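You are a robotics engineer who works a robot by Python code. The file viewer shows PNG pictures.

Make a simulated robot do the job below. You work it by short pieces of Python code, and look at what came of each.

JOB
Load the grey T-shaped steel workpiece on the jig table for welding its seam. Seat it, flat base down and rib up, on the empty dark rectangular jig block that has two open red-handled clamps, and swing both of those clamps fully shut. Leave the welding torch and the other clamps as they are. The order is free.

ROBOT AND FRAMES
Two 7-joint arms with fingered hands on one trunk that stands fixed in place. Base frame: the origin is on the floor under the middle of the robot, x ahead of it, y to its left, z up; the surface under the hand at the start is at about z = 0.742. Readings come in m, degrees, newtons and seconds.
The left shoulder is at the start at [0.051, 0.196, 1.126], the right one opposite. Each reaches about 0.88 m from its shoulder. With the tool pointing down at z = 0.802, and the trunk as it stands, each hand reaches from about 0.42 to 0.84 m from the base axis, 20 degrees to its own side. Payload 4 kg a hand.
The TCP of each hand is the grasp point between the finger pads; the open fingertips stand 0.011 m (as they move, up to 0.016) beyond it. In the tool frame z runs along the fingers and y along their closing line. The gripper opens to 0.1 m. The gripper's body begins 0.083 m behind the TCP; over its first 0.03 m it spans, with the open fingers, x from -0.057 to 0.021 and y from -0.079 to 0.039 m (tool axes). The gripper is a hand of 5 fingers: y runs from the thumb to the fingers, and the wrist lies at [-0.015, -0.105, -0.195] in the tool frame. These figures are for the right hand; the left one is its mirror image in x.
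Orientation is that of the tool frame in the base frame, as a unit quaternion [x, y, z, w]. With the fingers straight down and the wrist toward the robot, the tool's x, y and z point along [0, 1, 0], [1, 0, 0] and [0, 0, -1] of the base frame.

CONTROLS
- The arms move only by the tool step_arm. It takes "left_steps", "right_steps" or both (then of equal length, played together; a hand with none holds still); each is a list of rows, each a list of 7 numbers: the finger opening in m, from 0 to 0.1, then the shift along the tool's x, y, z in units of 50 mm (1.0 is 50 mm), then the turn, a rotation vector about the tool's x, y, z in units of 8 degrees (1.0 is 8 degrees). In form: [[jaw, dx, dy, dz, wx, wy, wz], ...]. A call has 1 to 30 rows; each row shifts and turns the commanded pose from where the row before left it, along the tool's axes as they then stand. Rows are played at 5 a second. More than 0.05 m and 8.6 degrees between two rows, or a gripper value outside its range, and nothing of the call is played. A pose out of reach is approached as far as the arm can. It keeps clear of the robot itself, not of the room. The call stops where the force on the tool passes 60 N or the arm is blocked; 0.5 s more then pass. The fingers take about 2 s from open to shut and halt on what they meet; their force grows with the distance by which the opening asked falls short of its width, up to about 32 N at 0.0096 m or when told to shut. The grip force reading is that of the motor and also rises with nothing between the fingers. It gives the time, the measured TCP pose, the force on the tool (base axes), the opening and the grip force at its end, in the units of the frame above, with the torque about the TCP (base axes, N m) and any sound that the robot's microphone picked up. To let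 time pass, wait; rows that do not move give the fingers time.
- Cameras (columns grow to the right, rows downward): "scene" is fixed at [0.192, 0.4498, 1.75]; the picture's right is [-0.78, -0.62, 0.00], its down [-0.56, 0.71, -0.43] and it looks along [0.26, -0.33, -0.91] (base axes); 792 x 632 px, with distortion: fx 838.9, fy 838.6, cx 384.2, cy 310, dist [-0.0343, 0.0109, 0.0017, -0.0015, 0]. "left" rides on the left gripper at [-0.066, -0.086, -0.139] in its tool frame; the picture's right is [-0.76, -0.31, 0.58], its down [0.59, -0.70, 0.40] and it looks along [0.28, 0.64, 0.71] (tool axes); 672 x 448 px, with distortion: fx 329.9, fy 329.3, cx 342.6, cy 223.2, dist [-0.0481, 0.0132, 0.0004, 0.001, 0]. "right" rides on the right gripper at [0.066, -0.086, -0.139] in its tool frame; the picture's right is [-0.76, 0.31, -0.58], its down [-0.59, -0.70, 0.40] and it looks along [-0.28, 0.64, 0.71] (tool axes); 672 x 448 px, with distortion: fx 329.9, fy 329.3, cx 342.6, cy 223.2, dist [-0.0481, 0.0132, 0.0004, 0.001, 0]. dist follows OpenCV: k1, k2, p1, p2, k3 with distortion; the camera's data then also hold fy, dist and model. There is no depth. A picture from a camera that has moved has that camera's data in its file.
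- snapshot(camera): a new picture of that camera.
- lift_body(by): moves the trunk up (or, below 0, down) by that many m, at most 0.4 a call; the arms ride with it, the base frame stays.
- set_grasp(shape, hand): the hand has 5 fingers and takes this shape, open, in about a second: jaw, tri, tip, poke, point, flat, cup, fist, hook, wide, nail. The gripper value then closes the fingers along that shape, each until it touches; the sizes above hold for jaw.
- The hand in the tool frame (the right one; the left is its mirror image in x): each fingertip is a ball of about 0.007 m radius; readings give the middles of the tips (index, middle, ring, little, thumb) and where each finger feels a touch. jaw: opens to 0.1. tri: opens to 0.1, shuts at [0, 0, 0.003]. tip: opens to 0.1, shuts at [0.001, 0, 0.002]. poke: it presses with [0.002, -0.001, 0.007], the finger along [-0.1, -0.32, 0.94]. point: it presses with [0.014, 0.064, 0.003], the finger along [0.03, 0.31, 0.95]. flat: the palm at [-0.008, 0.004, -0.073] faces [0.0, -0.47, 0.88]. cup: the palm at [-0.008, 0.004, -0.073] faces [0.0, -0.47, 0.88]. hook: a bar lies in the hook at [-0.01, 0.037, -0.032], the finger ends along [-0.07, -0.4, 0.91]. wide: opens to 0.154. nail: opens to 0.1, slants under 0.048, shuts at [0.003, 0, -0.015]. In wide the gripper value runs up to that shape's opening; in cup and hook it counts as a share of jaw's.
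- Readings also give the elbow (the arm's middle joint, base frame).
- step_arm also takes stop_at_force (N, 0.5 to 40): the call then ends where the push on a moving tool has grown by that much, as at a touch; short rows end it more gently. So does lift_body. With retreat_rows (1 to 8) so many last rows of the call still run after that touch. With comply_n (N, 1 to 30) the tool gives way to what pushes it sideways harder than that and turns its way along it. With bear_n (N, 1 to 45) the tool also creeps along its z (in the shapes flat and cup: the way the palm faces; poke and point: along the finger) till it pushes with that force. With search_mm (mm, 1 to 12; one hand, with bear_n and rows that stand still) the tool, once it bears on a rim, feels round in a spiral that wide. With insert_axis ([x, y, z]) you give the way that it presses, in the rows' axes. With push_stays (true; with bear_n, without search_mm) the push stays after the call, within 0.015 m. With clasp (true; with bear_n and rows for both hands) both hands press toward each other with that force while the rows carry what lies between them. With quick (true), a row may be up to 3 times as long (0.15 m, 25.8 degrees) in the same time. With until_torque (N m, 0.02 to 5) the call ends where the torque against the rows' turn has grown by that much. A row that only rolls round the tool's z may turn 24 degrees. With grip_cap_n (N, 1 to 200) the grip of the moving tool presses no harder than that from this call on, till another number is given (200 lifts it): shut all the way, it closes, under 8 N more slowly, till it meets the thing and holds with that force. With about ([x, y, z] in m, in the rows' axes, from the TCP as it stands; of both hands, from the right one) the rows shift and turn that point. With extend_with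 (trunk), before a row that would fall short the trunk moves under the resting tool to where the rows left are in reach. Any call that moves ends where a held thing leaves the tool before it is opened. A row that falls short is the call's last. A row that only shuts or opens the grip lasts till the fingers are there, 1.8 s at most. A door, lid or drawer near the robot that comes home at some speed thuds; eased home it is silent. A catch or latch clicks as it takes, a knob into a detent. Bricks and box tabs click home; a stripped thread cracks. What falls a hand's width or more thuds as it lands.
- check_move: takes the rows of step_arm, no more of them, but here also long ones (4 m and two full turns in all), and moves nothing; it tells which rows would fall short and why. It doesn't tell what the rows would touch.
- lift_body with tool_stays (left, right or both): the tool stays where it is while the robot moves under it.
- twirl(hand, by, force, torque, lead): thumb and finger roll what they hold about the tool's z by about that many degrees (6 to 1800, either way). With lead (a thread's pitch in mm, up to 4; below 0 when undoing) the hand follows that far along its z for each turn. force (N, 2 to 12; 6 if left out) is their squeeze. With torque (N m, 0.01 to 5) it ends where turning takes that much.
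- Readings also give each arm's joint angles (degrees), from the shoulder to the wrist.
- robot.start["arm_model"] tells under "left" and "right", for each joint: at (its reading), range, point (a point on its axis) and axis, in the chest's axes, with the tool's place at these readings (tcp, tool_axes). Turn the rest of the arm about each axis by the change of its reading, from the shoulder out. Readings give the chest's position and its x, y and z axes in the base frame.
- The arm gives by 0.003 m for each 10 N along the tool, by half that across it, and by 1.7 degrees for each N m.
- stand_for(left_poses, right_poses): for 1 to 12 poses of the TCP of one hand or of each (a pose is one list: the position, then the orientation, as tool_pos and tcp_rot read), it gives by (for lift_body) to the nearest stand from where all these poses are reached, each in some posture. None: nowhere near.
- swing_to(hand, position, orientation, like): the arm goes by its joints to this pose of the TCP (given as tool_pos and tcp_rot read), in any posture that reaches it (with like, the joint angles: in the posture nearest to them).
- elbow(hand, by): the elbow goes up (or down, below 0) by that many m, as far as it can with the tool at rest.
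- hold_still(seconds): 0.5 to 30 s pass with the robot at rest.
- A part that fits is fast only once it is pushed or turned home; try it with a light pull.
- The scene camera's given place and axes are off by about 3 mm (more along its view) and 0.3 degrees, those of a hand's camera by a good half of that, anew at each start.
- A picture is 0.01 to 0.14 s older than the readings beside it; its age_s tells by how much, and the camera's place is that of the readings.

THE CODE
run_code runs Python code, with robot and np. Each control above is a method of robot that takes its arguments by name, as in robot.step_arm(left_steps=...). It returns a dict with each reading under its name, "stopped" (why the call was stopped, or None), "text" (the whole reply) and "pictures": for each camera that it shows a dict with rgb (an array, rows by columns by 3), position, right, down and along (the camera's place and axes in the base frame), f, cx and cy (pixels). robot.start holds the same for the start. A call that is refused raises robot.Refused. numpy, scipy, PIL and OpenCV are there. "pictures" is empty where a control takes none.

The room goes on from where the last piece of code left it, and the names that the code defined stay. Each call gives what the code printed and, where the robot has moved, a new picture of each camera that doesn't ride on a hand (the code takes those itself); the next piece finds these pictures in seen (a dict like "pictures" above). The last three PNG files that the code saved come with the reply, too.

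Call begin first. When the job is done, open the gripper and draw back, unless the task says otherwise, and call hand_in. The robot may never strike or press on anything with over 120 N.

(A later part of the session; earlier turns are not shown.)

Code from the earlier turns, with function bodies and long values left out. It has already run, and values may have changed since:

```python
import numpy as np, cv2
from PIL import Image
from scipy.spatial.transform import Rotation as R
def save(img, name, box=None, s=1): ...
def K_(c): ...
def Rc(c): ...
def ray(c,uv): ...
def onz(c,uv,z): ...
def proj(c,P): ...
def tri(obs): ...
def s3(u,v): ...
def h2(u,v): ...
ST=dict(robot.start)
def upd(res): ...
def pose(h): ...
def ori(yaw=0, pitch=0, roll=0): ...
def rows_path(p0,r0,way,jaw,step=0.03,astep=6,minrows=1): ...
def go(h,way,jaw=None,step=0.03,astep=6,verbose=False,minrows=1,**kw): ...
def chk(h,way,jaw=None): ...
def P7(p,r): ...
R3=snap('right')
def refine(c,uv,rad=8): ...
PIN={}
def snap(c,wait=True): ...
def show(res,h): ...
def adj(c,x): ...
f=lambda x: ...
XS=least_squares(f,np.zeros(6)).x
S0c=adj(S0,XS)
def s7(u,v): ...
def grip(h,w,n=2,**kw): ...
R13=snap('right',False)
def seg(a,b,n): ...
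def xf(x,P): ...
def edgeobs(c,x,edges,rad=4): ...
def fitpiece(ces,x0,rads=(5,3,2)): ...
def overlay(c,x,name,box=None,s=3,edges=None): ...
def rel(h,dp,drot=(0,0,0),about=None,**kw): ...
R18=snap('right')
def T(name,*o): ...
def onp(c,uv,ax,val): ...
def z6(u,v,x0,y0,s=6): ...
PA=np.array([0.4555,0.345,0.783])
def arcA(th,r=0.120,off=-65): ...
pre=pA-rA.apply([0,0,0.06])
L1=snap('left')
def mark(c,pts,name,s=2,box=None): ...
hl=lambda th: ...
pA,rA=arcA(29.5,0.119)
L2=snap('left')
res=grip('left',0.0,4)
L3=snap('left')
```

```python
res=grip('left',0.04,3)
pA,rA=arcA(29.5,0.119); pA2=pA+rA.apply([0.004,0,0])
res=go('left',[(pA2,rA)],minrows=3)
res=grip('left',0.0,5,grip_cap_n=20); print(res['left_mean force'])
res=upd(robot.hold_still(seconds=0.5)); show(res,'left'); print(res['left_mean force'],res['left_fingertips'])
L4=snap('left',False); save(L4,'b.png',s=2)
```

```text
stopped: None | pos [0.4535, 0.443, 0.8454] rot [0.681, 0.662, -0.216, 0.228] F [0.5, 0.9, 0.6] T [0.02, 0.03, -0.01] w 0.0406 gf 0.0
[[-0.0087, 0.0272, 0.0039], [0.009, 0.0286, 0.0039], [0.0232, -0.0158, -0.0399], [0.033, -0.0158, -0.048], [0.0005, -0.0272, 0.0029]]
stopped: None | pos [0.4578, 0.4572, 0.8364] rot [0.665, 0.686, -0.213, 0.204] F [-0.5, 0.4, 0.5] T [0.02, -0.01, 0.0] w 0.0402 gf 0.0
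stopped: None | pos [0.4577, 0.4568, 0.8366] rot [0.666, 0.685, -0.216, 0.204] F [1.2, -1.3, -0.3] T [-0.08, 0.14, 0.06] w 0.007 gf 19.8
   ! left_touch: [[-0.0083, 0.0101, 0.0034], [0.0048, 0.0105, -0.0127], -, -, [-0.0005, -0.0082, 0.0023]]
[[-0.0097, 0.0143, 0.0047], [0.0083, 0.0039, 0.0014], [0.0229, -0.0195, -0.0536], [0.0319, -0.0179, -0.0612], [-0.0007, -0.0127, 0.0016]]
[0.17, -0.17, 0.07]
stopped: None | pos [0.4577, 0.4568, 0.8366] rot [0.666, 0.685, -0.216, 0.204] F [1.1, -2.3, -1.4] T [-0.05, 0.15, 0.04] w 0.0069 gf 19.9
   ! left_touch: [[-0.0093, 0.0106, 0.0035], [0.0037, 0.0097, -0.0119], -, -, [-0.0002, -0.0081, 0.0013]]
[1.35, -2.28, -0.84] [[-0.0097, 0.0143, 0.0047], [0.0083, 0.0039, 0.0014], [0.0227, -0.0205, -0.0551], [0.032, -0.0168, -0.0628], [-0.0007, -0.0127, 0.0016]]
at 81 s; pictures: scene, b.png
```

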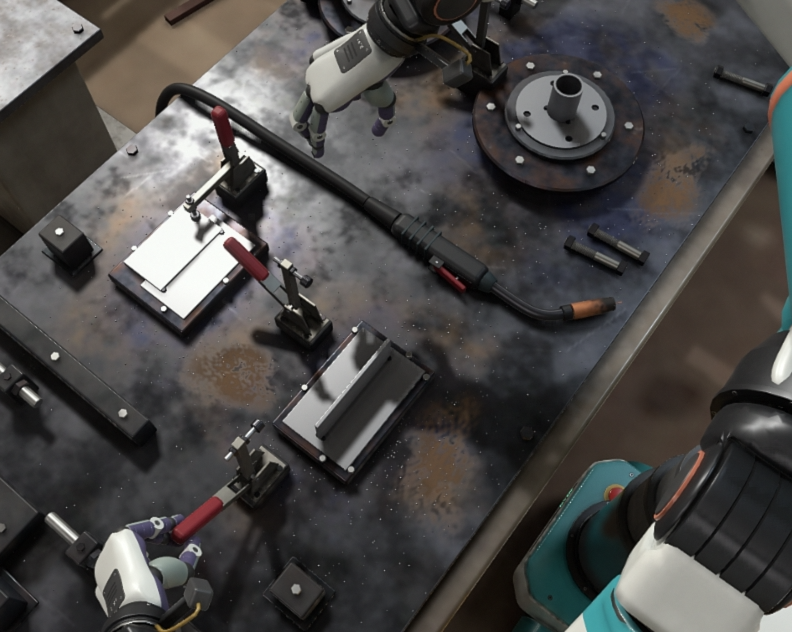

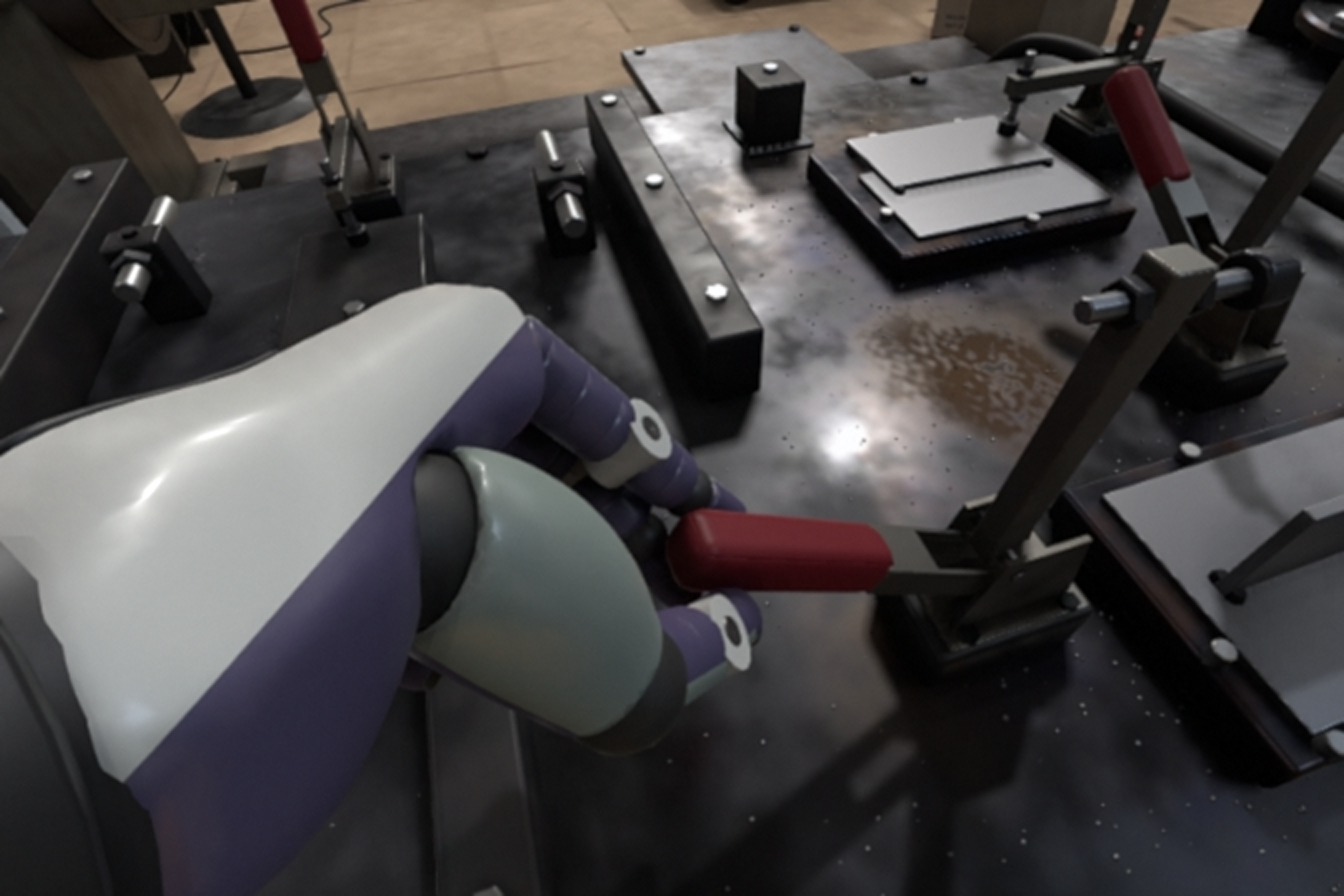

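```python
def swing(h,piv,axis,deg,dstep=2.5,**kw):
    p,r=pose(h); n=max(1,int(np.ceil(abs(deg)/dstep))); way=[]
    for i in range(1,n+1):
        dR=R.from_rotvec(np.radians(deg*i/n)*np.array(axis,float)); way.append((piv+dR.apply(p-piv),dR*r))
    res=go(h,way,**kw)
    res=upd(robot.hold_still(seconds=0.5)); show(res,h); print('mean F',res[h+'_mean force'],res[h+'_fingertips'])
    return res
res=swing('left',PA,[1,0,0],25,stop_at_force=12)
L5=snap('left',False); save(L5,'a.png',s=2)
S6=adj(snap('scene',False),XS); save(S6,'b.png',(120,380,360,600),4)
```

```text
stopped: None | pos [0.4563, 0.4218, 0.8779] rot [0.692, 0.717, -0.063, 0.054] F [1.8, -5.1, -4.1] T [-0.06, 0.12, 0.06] w 0.0084 gf 19.6
   ! left_touch: [[-0.0077, 0.0107, 0.0042], [0.0046, 0.0116, -0.0113], -, -, [-0.0014, -0.0068, 0.002]]
stopped: None | pos [0.4563, 0.4218, 0.8779] rot [0.692, 0.717, -0.061, 0.054] F [2.5, -4.5, -5.0] T [-0.04, 0.08, 0.03] w 0.0084 gf 20.5
   ! left_touch: [[-0.0072, 0.0095, 0.0037], [0.0052, 0.0107, -0.0116], -, -, [-0.001, -0.0071, 0.0021]]
mean F [2.16, -3.65, -5.0] [[-0.0083, 0.0148, 0.0037], [0.0082, 0.0055, 0.0034], [0.0227, -0.0205, -0.0551], [0.032, -0.0168, -0.0628], [-0.0013, -0.0118, 0.0014]]
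at 84 s; pictures: scene, a.png, b.png
```

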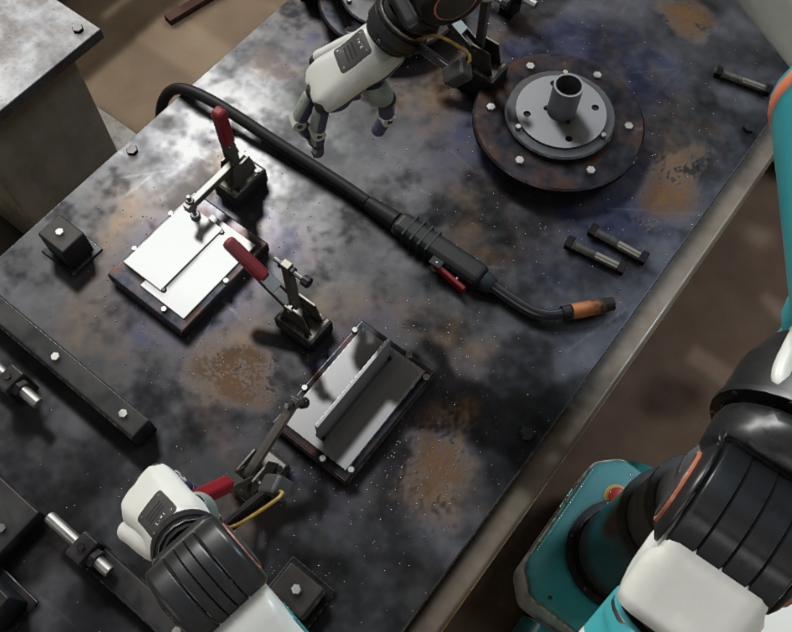

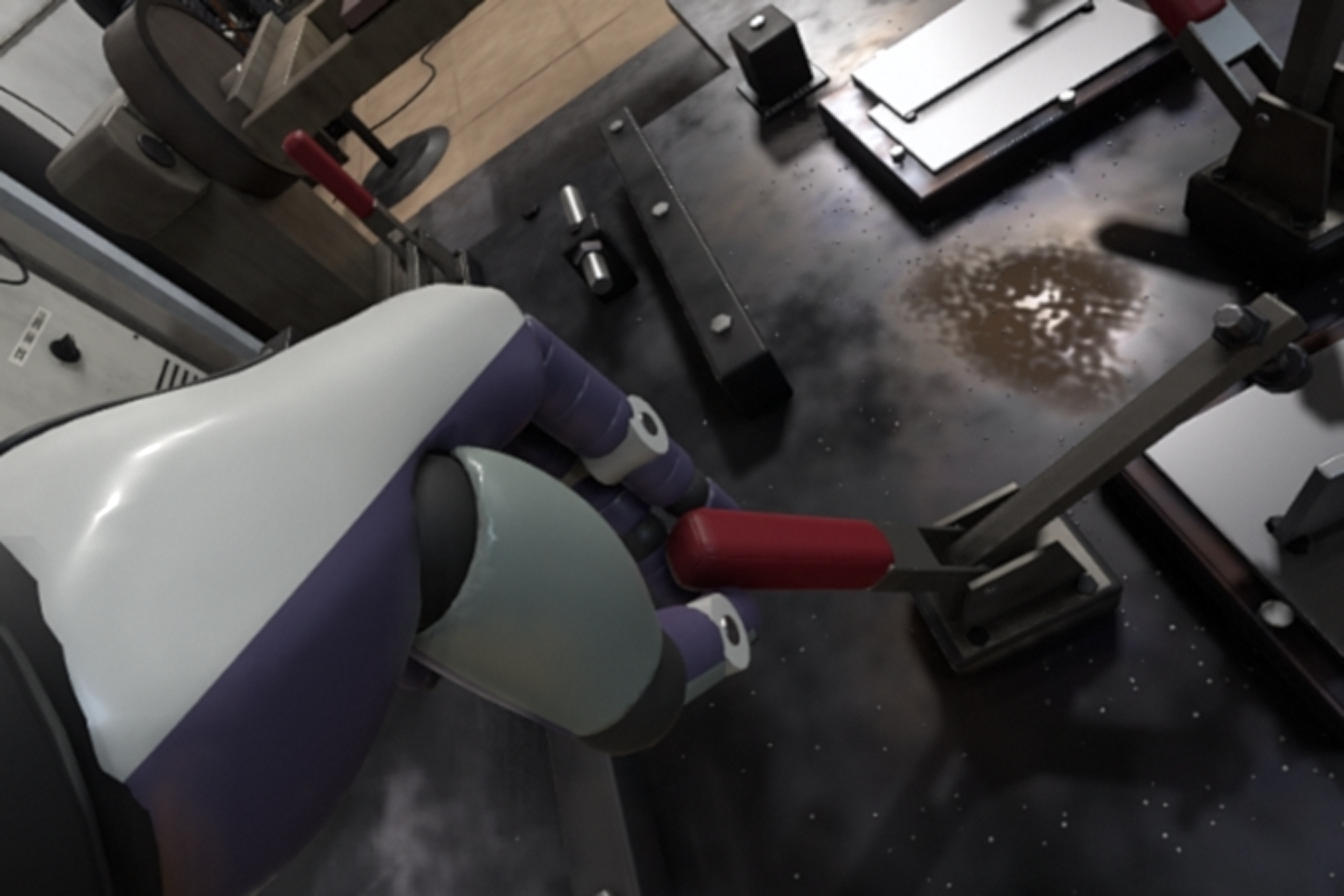

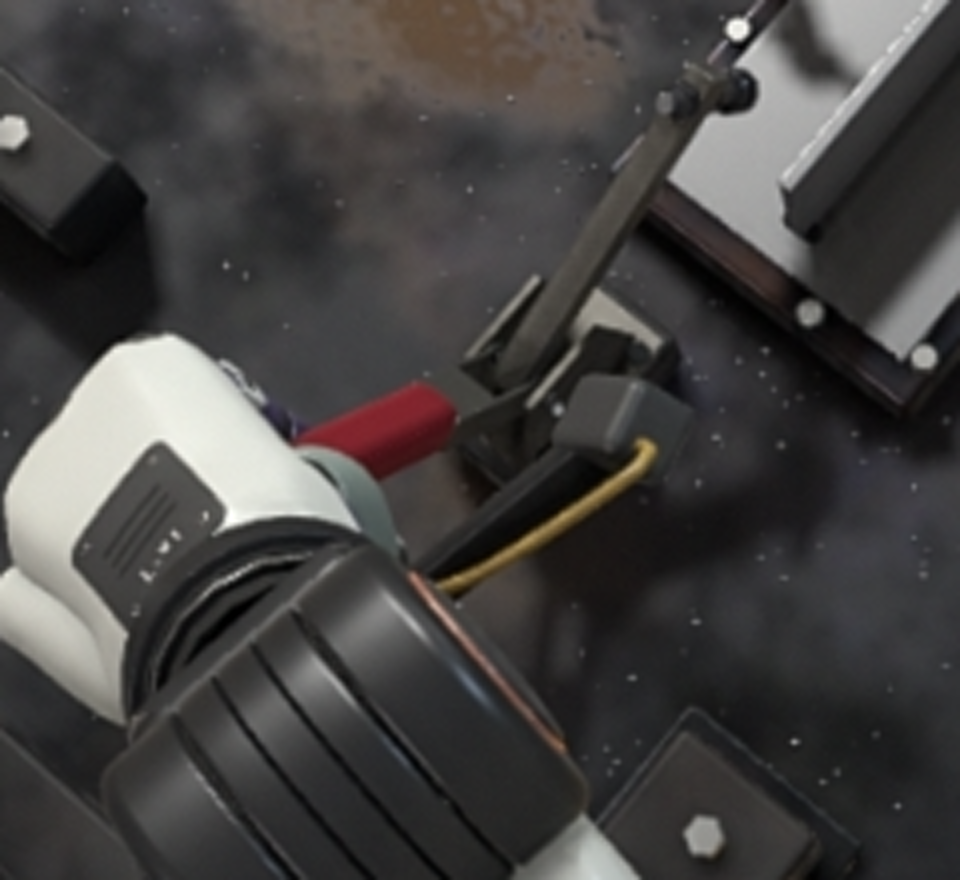

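```python
PA=np.array([0.4555,0.347,0.781])
res=rel('left',[0.0005,-0.0006,-0.0008],minrows=2)
res=swing('left',PA,[1,0,0],20,stop_at_force=12)
L6=snap('left',False); save(L6,'a.png',s=2)
```

```text
stopped: None | pos [0.4566, 0.4213, 0.8781] rot [0.692, 0.717, -0.061, 0.054] F [-1.3, -3.4, -2.7] T [-0.05, 0.07, 0.06] w 0.0084 gf 19.9
   ! left_touch: [[-0.0084, 0.01, 0.0037], [0.0033, 0.0105, -0.0104], -, -, [-0.0006, -0.0084, 0.0014]]
stopped: stopped in row 3 (left hand): the held thing left the tool; the commanded pose is now the measured one | pos [0.4585, 0.4181, 0.8847] rot [0.694, 0.719, -0.036, 0.033] F [0.8, 0.6, -1.0] T [0.0, -0.03, 0.01] w 0.0 gf 20.8
   ! left_touch: [[-0.0142, 0.0074, -0.0182], -, -, -, -]
   ! stopped in row 3 (left hand): the held thing left the tool; the commanded pose is now the measured one
stopped: None | pos [0.4588, 0.418, 0.8844] rot [0.693, 0.719, -0.037, 0.032] F [1.3, 0.9, -0.4] T [-0.05, -0.02, 0.0] w 0.0 gf 20.5
   ! left_touch: [[-0.0159, 0.0071, -0.0188], -, -, -, -]
mean F [0.95, 0.83, -0.02] [[-0.0108, 0.0055, 0.0018], [0.0105, -0.0077, -0.0012], [0.0227, -0.0205, -0.0551], [0.032, -0.0168, -0.0628], [-0.0006, 0.0032, -0.0021]]
at 87 s; pictures: scene, a.png
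```

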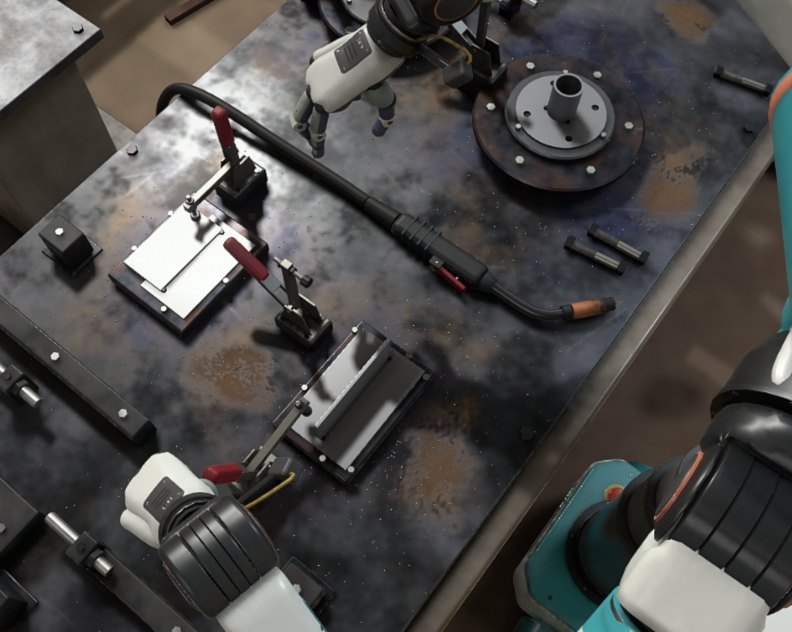

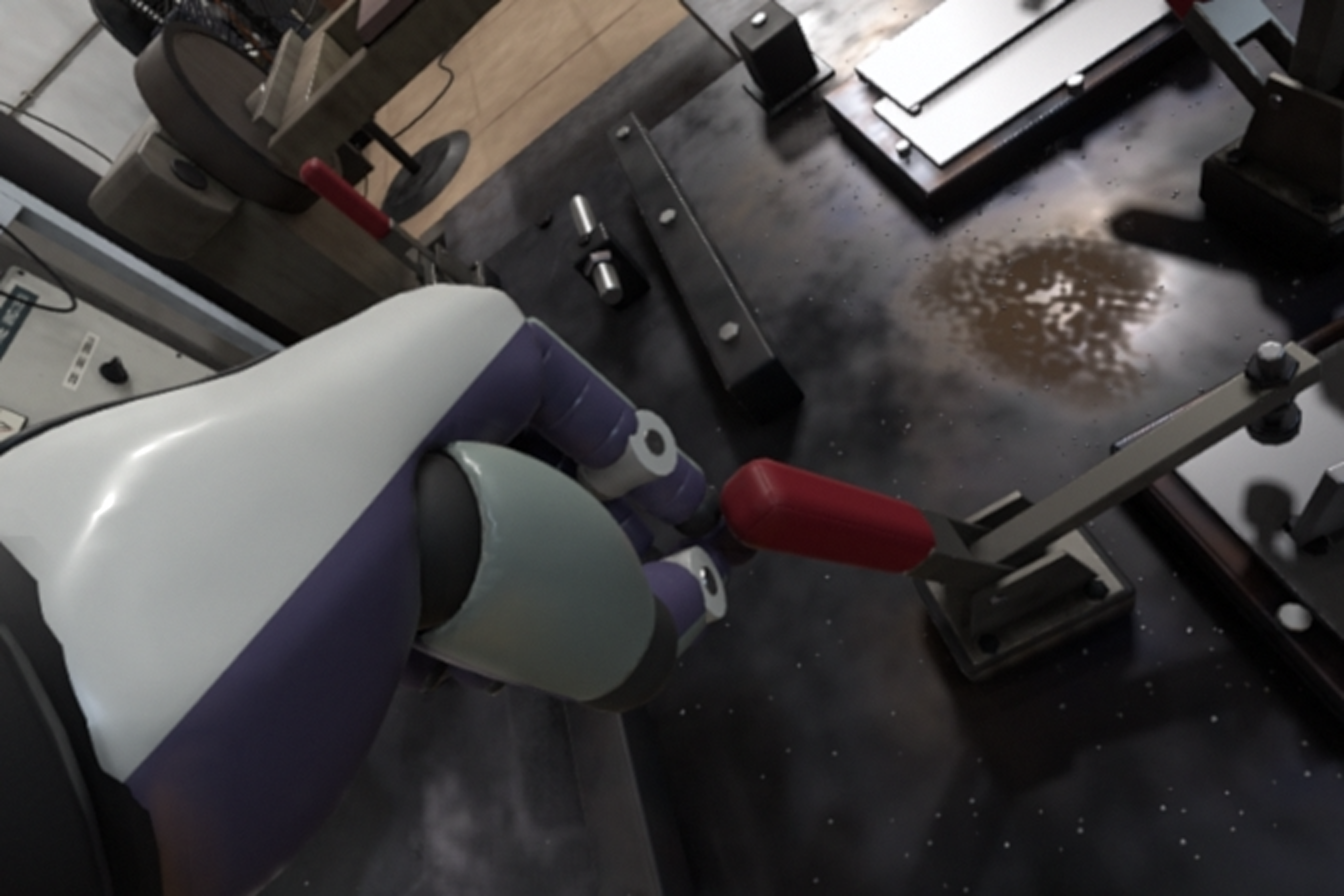

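```python
p,r=pose('left')
res=go('left',[([0.449,0.419,0.884],ori(0,0,-8))],step=0.003,astep=1)
res=upd(robot.hold_still(seconds=0.5)); show(res,'left')
res=go('left',[([0.449,0.400,0.893],ori(0,0,-8))],step=0.003,stop_at_force=12)
res=upd(robot.hold_still(seconds=0.5)); show(res,'left');print(res['left_mean force'],res['left_fingertips'])
L7=snap('left',False); save(L7,'a.png',s=2)
```

```text
stopped: None | pos [0.4481, 0.4195, 0.8842] rot [0.705, 0.705, -0.048, 0.053] F [-0.4, -0.1, -0.5] T [0.01, -0.01, 0.02] w 0.0 gf 19.7
stopped: None | pos [0.4484, 0.4196, 0.8844] rot [0.705, 0.705, -0.048, 0.052] F [-0.2, 1.0, 0.9] T [0.02, -0.02, -0.01] w 0.0 gf 19.8
stopped: None | pos [0.4508, 0.3997, 0.8922] rot [0.705, 0.706, -0.047, 0.049] F [-0.5, 0.6, 0.2] T [-0.05, 0.0, 0.02] w 0.0 gf 20.3
stopped: None | pos [0.4507, 0.3998, 0.8922] rot [0.705, 0.706, -0.047, 0.049] F [0.5, -0.6, 0.2] T [0.02, 0.04, -0.02] w 0.0 gf 19.9
[0.42, 0.47, -0.07] [[-0.0094, 0.0019, 0.0016], [0.0089, -0.0061, 0.0004], [0.0234, -0.0184, -0.0509], [0.0315, -0.0165, -0.0586], [-0.0003, 0.0072, -0.0019]]
at 92 s; pictures: scene, a.png
```

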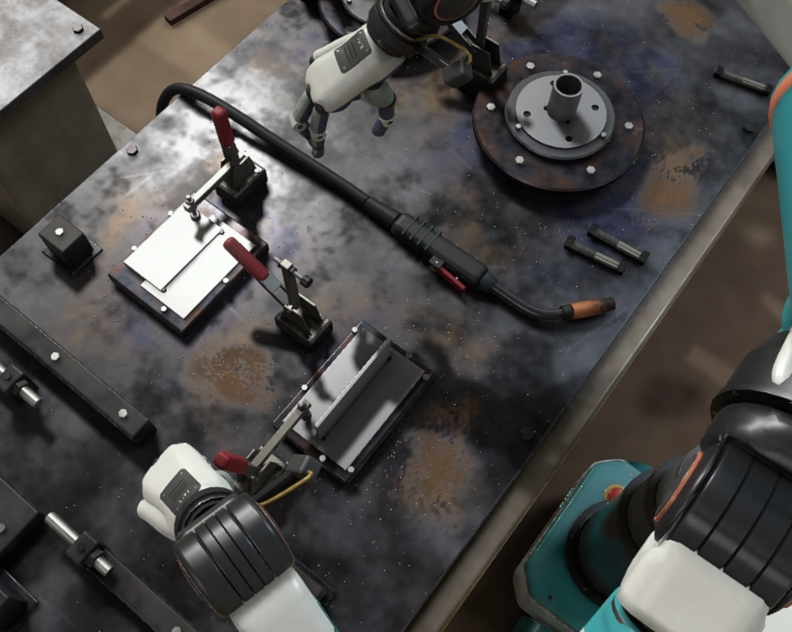

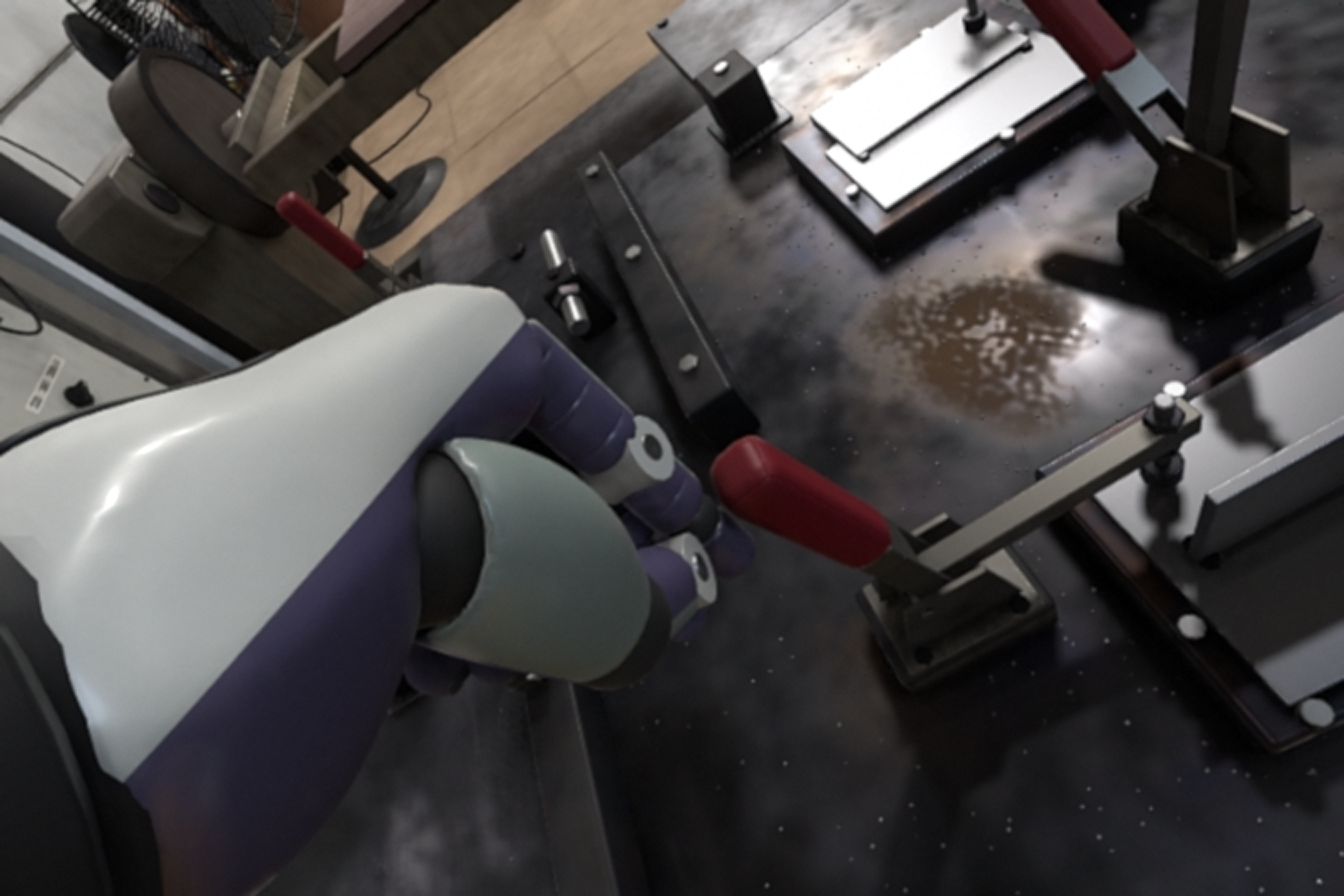

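```python
S7=adj(seen['scene'],XS)
T('A tip',(L7,(742,470)),(S0c,(221,459)))
res=go('left',[([0.451,0.385,0.897],ori(0,0,-8)),([0.451,0.372,0.897],ori(0,0,-8))],step=0.002,stop_at_force=20)
res=upd(robot.hold_still(seconds=0.5)); show(res,'left');print(res['left_mean force'],res['left_fingertips'])
L8=snap('left',False); save(L8,'a.png',s=2)
S8=adj(snap('scene',False),XS); save(S8,'b.png',(160,360,400,580),4)
```

```text
A tip [0.4567 0.3751 0.9129] [array([-0.8,  1.8]), array([ 0.1, -1. ])]
stopped: None | pos [0.4503, 0.3748, 0.8963] rot [0.706, 0.705, -0.051, 0.048] F [-0.9, 7.8, 0.9] T [-0.11, 0.02, 0.04] w 0.0 gf 19.6
   ! left_touch: [[-0.012, 0.0066, -0.0145], -, -, -, -]
stopped: None | pos [0.4505, 0.3748, 0.8961] rot [0.706, 0.705, -0.051, 0.048] F [-0.2, 7.1, 0.9] T [-0.1, 0.03, 0.05] w 0.0 gf 19.7
   ! left_touch: [[-0.0126, 0.0063, -0.0136], -, -, -, -]
[-0.74, 7.48, 1.62] [[-0.0085, 0.0009, -0.0001], [0.01, -0.0063, -0.0016], [0.0229, -0.0193, -0.0526], [0.0322, -0.017, -0.0588], [-0.0003, 0.0072, -0.0019]]
at 98 s; pictures: scene, a.png, b.png
```

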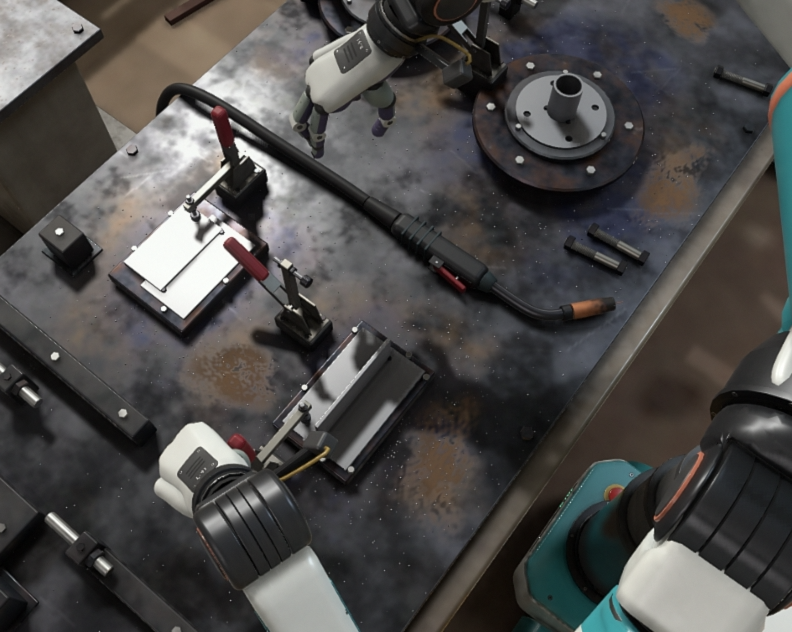

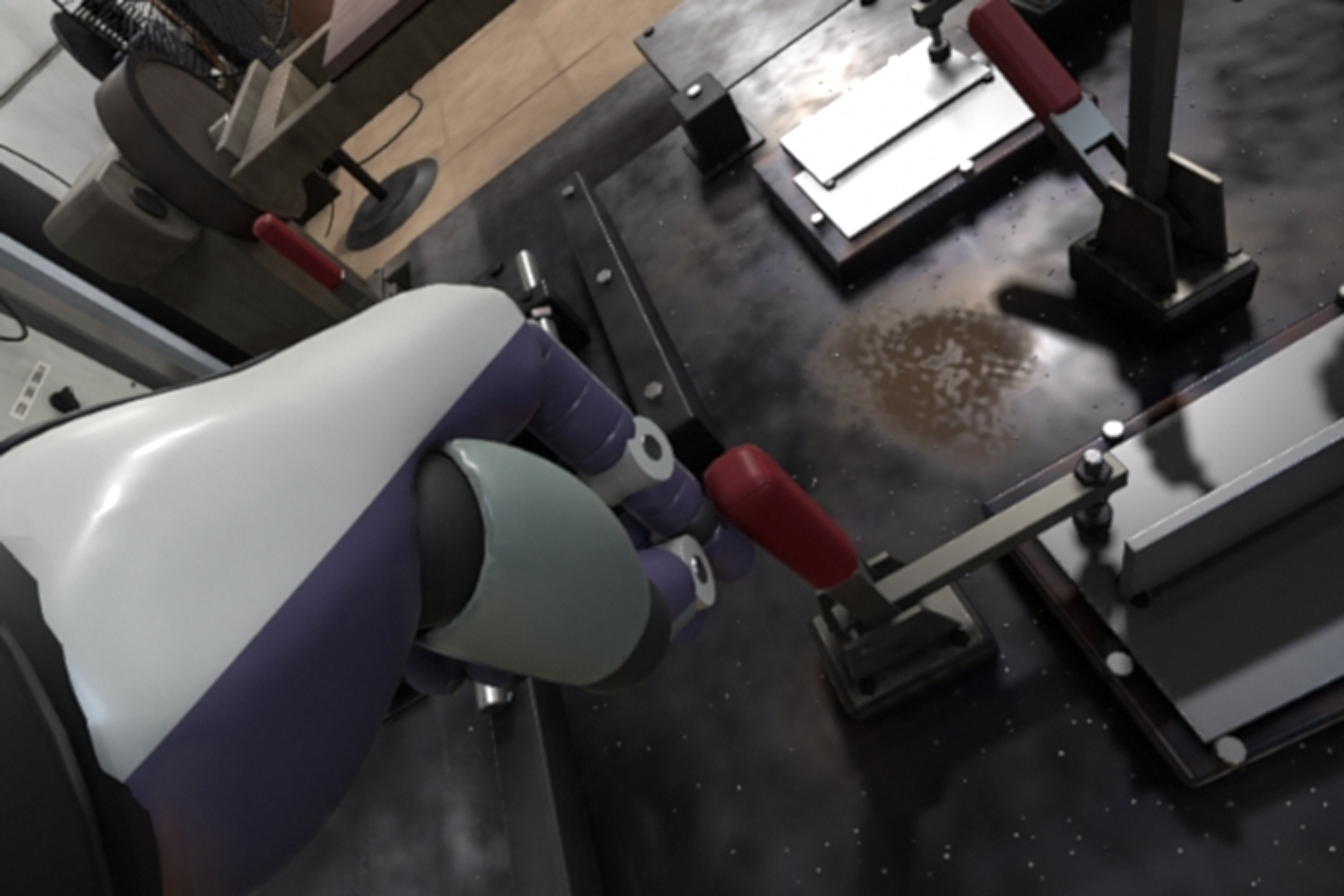

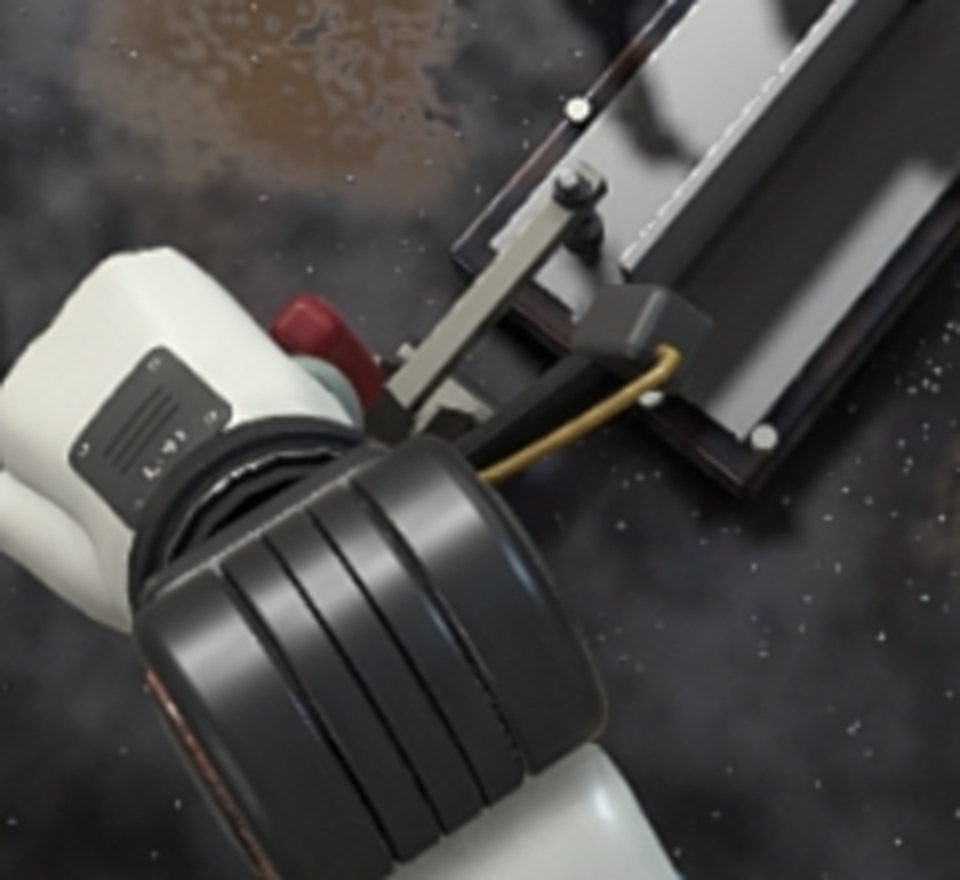

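```python
T('A tip',(L8,(738,480)),(S0c,z6(303,320,160,360,4)))
for i in range(6):
    p,r=pose('left')
    res=upd(robot.step_arm(left_steps=rows_path(p,r,[(p+[0,-0.002,0],r)],0.0,minrows=2)+[[0,0,0,0,0,0,0]]*3))
    print(res['stopped'],res['left_tool_pos'],res['left_mean force'],res['left_fingertips'][0],res.get('left_touch'),[l for l in res['text'].split('\n') if 'sound' in l or 'click' in l or 'mic' in l])
    if np.linalg.norm(res['left_mean force'])>24: break
L9=snap('left',False); save(L9,'a.png',s=2)
S9=adj(snap('scene',False),XS); save(S9,'b.png',(160,360,400,580),4)
```

```text
A tip [0.4578 0.3522 0.9136] [array([ 0.4, -1.1]), array([-0.1,  0.5])]
None [0.4494, 0.373, 0.8955] [-0.74, 9.18, -0.14] [-0.0083, -0.0002, -0.0003] [[-0.0112, 0.0035, -0.0141], None, None, None, None] []
None [0.4499, 0.3661, 0.8957] [-0.23, 1.65, -0.27] [-0.0083, -0.0002, -0.0003] None []
None [0.4496, 0.3662, 0.8956] [0.05, 1.52, -0.26] [-0.0074, 0.0008, 0.0] None []
None [0.4504, 0.365, 0.8959] [0.28, 3.58, -0.15] [-0.0074, 0.0008, 0.0] None []
None [0.4507, 0.3635, 0.8973] [-0.13, 8.45, -0.23] [-0.0072, -0.0011, 0.0] None []
None [0.4515, 0.3643, 0.8959] [-0.17, 11.37, 0.85] [-0.008, -0.0024, -0.0018] None []
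at 109 s; pictures: scene, a.png, b.png
```

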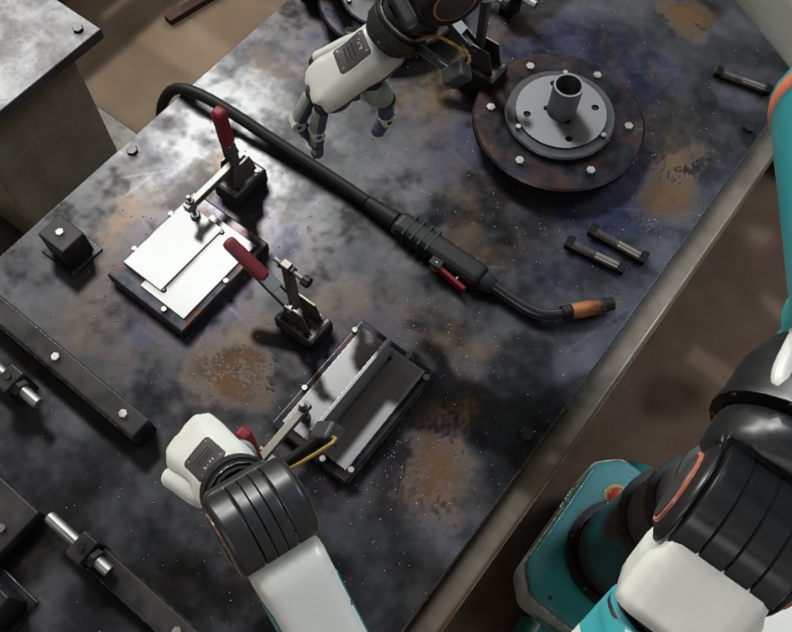

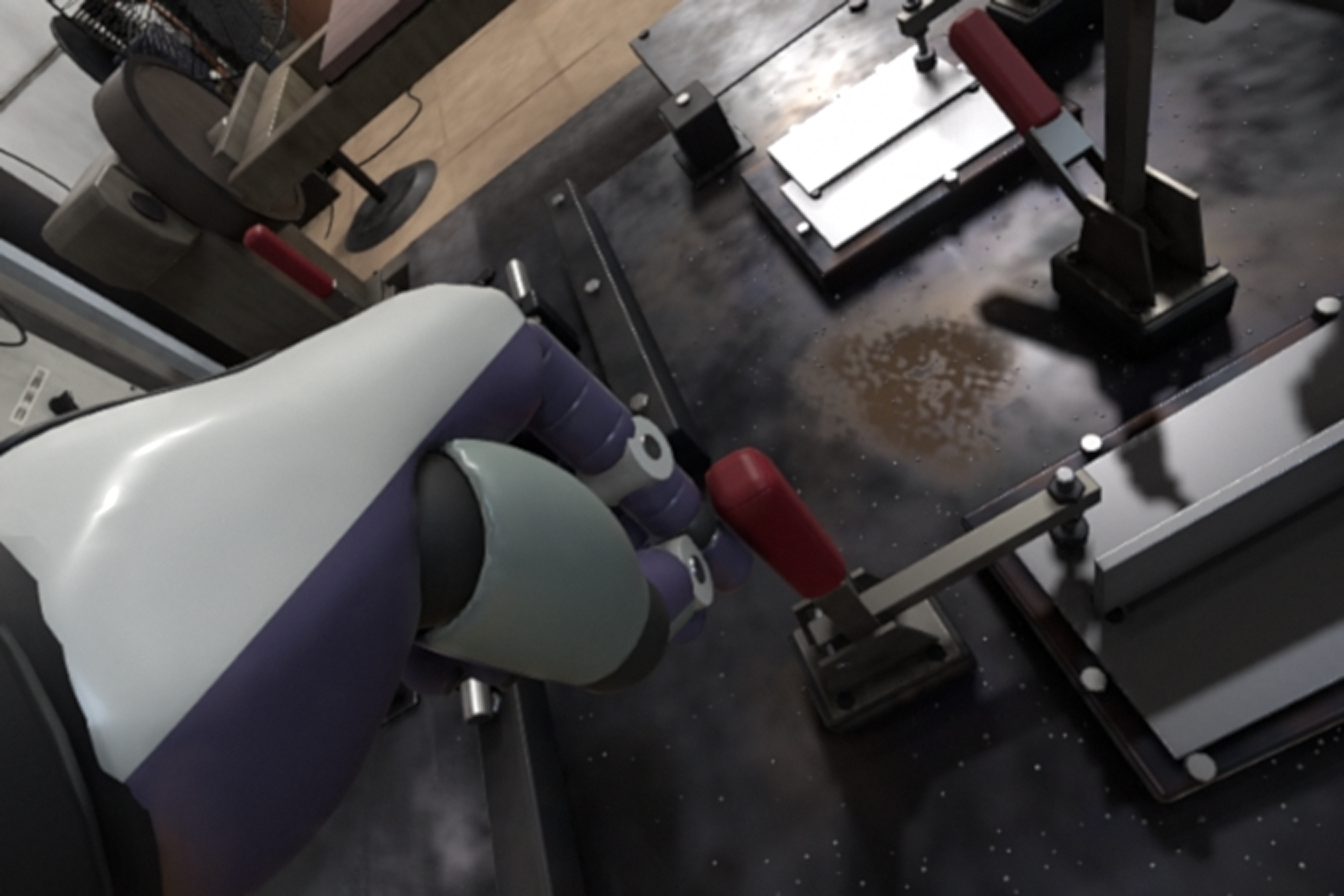

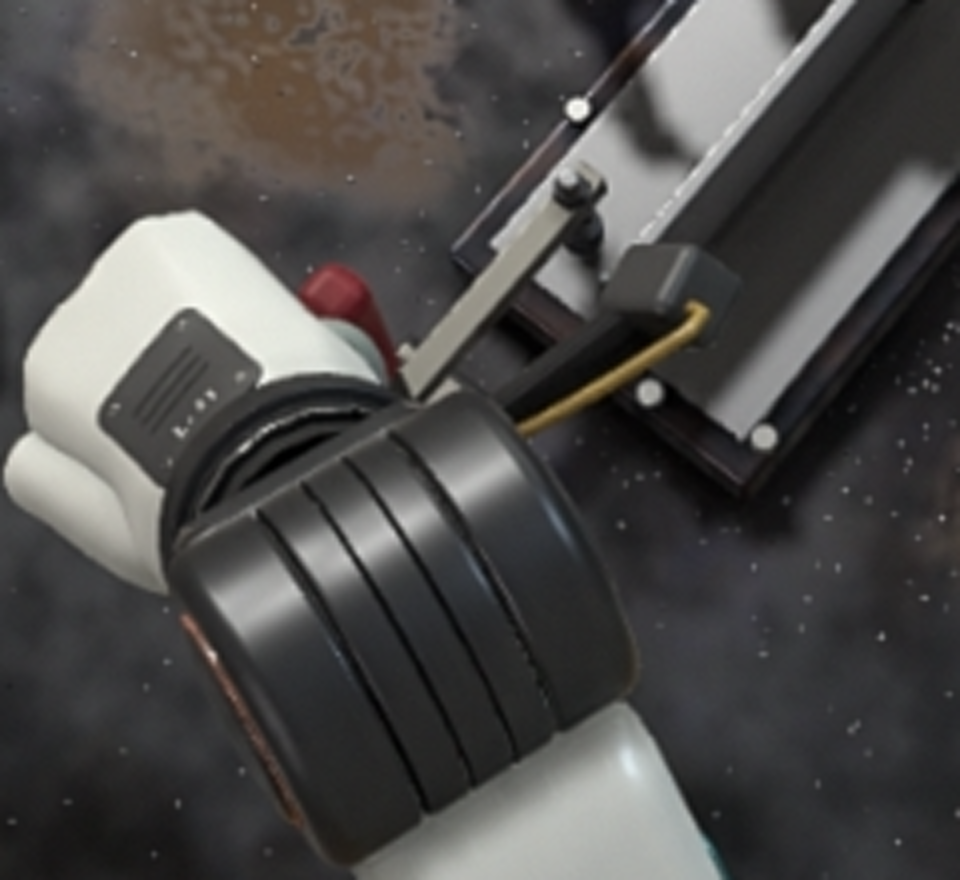

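```python
T('A tip',(L9,(738,480)),(S0c,z6(333,290,160,360,4)))
for i in range(2):
    p,r=pose('left')
    res=upd(robot.step_arm(left_steps=rows_path(p,r,[(p+[0,-0.002,0],r)],0.0,minrows=2)+[[0,0,0,0,0,0,0]]*3))
    print(res['stopped'],res['left_tool_pos'],res['left_mean force'],res['left_fingertips'][0],res.get('left_touch'))
S10=adj(snap('scene',False),XS)
res=rel('left',[0,0.04,0],step=0.008)
res=go('left',[([0.42,0.44,0.96],ori(0,0,-8))])
L10=snap('left'); save(L10,'a.png',s=2)
S11=adj(snap('scene',False),XS)
save(np.hstack([s['rgb'][390:490,210:330] for s in (S9,S10,S11)]),'b.png',s=4)
```

```text
A tip [0.4568 0.3413 0.9153] [array([ 0.1, -0.2]), array([-0. ,  0.1])]
None [0.4501, 0.3635, 0.8965] [-0.2, 12.2, 1.17] [-0.0069, -0.0028, -0.0013] None
None [0.4503, 0.3634, 0.8965] [0.02, 16.17, 0.8] [-0.0063, -0.0009, 0.0] None
stopped: None | pos [0.4496, 0.3944, 0.8956] rot [0.707, 0.703, -0.052, 0.048] F [0.9, 0.2, -0.3] T [-0.01, -0.02, -0.02] w 0.0 gf 19.8
stopped: None | pos [0.4195, 0.4406, 0.9609] rot [0.704, 0.706, -0.05, 0.051] F [-0.2, 0.2, -0.4] T [-0.01, 0.0, 0.0] w 0.0 gf 20.6
at 115 s; pictures: scene, a.png, b.png
```

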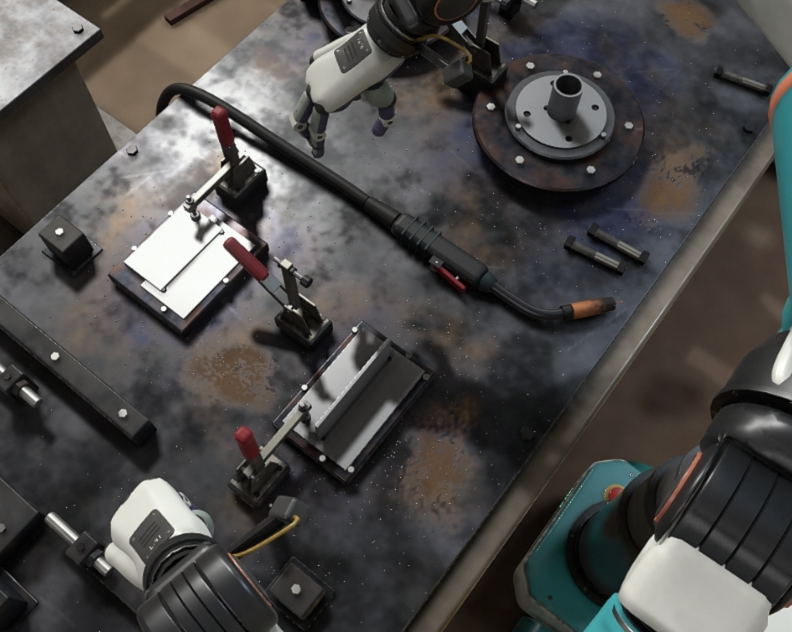

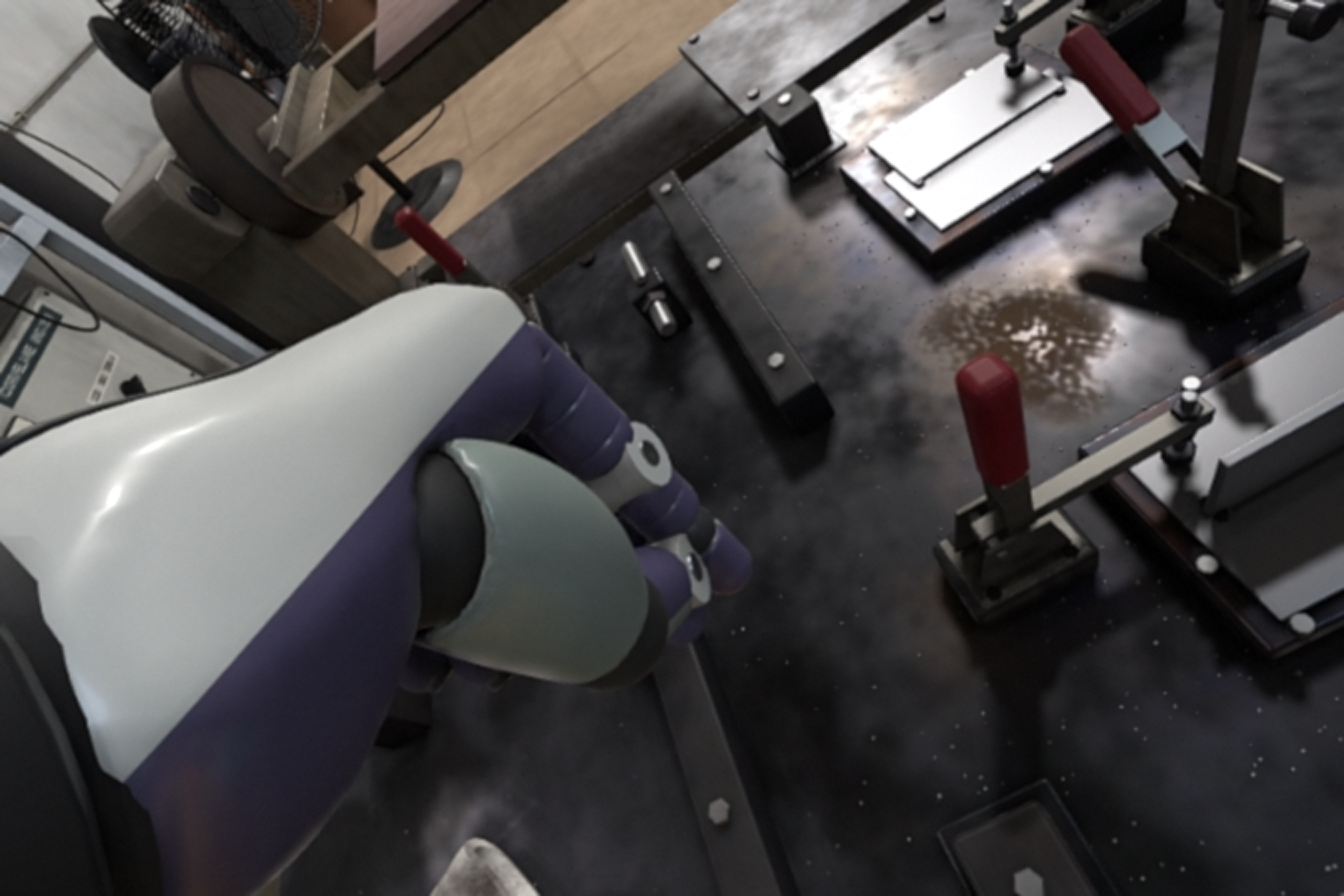

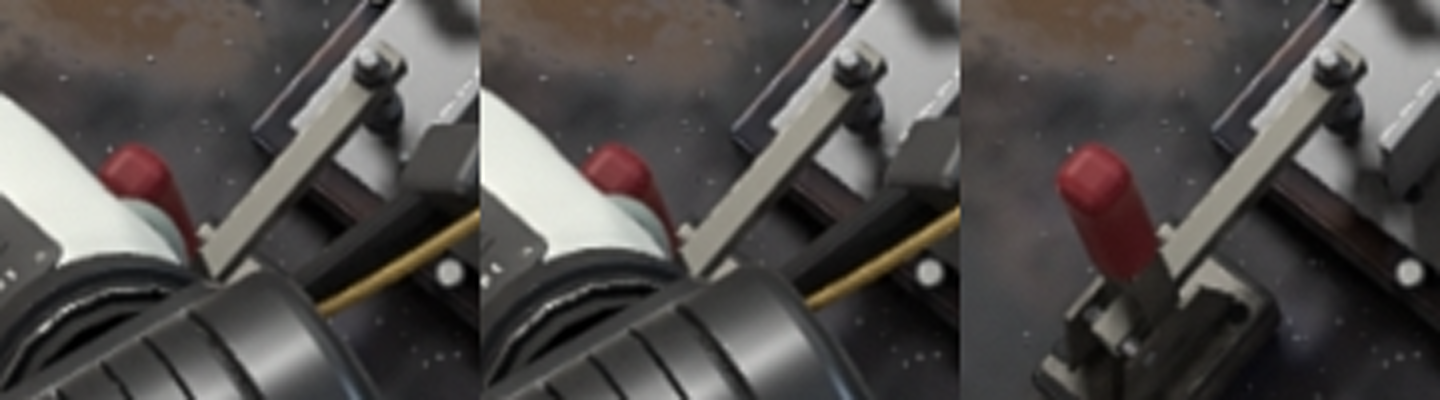

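```python
PB=np.array([0.539,0.161,0.782])
def arcB(th,r=0.120,yaw=-90,tilt0=0):
    t=np.radians(th); return PB+r*np.array([np.cos(t),0,np.sin(t)]), R.from_euler('y',-(th-30+tilt0),degrees=True)*ori(yaw)
for h,yaw in (('left',-90),('right',90)):
  for t0 in (-15,0,10):
    print(h,t0,robot.stand_for(**{h+'_poses':[P7(*arcB(t,yaw=yaw,tilt0=t0)) for t in (30,45,60,70)]})['text'])
p,r=arcB(30)
chk('left',[([0.5,0.36,1.02],ori(-30)),(p+[-0.02,0,0.15],r),(p+[0,0,0.06],r),(p,r)]+[arcB(t) for t in (40,50,60,70)])
```

```text
left -15 by: -0.3
left 0 by: -0.2
left 10 by: -0.2
right -15 by: None
right 0 by: -0.2
right 10 by: -0.2
every row is in reach
left fingertips at the last pose, as now bent (base frame): [[0.575, 0.162, 0.891], [0.587, 0.167, 0.903], [0.563, 0.18, 0.952], [0.565, 0.178, 0.963], [0.579, 0.152, 0.898]]
at 115 s; pictures: scene
```

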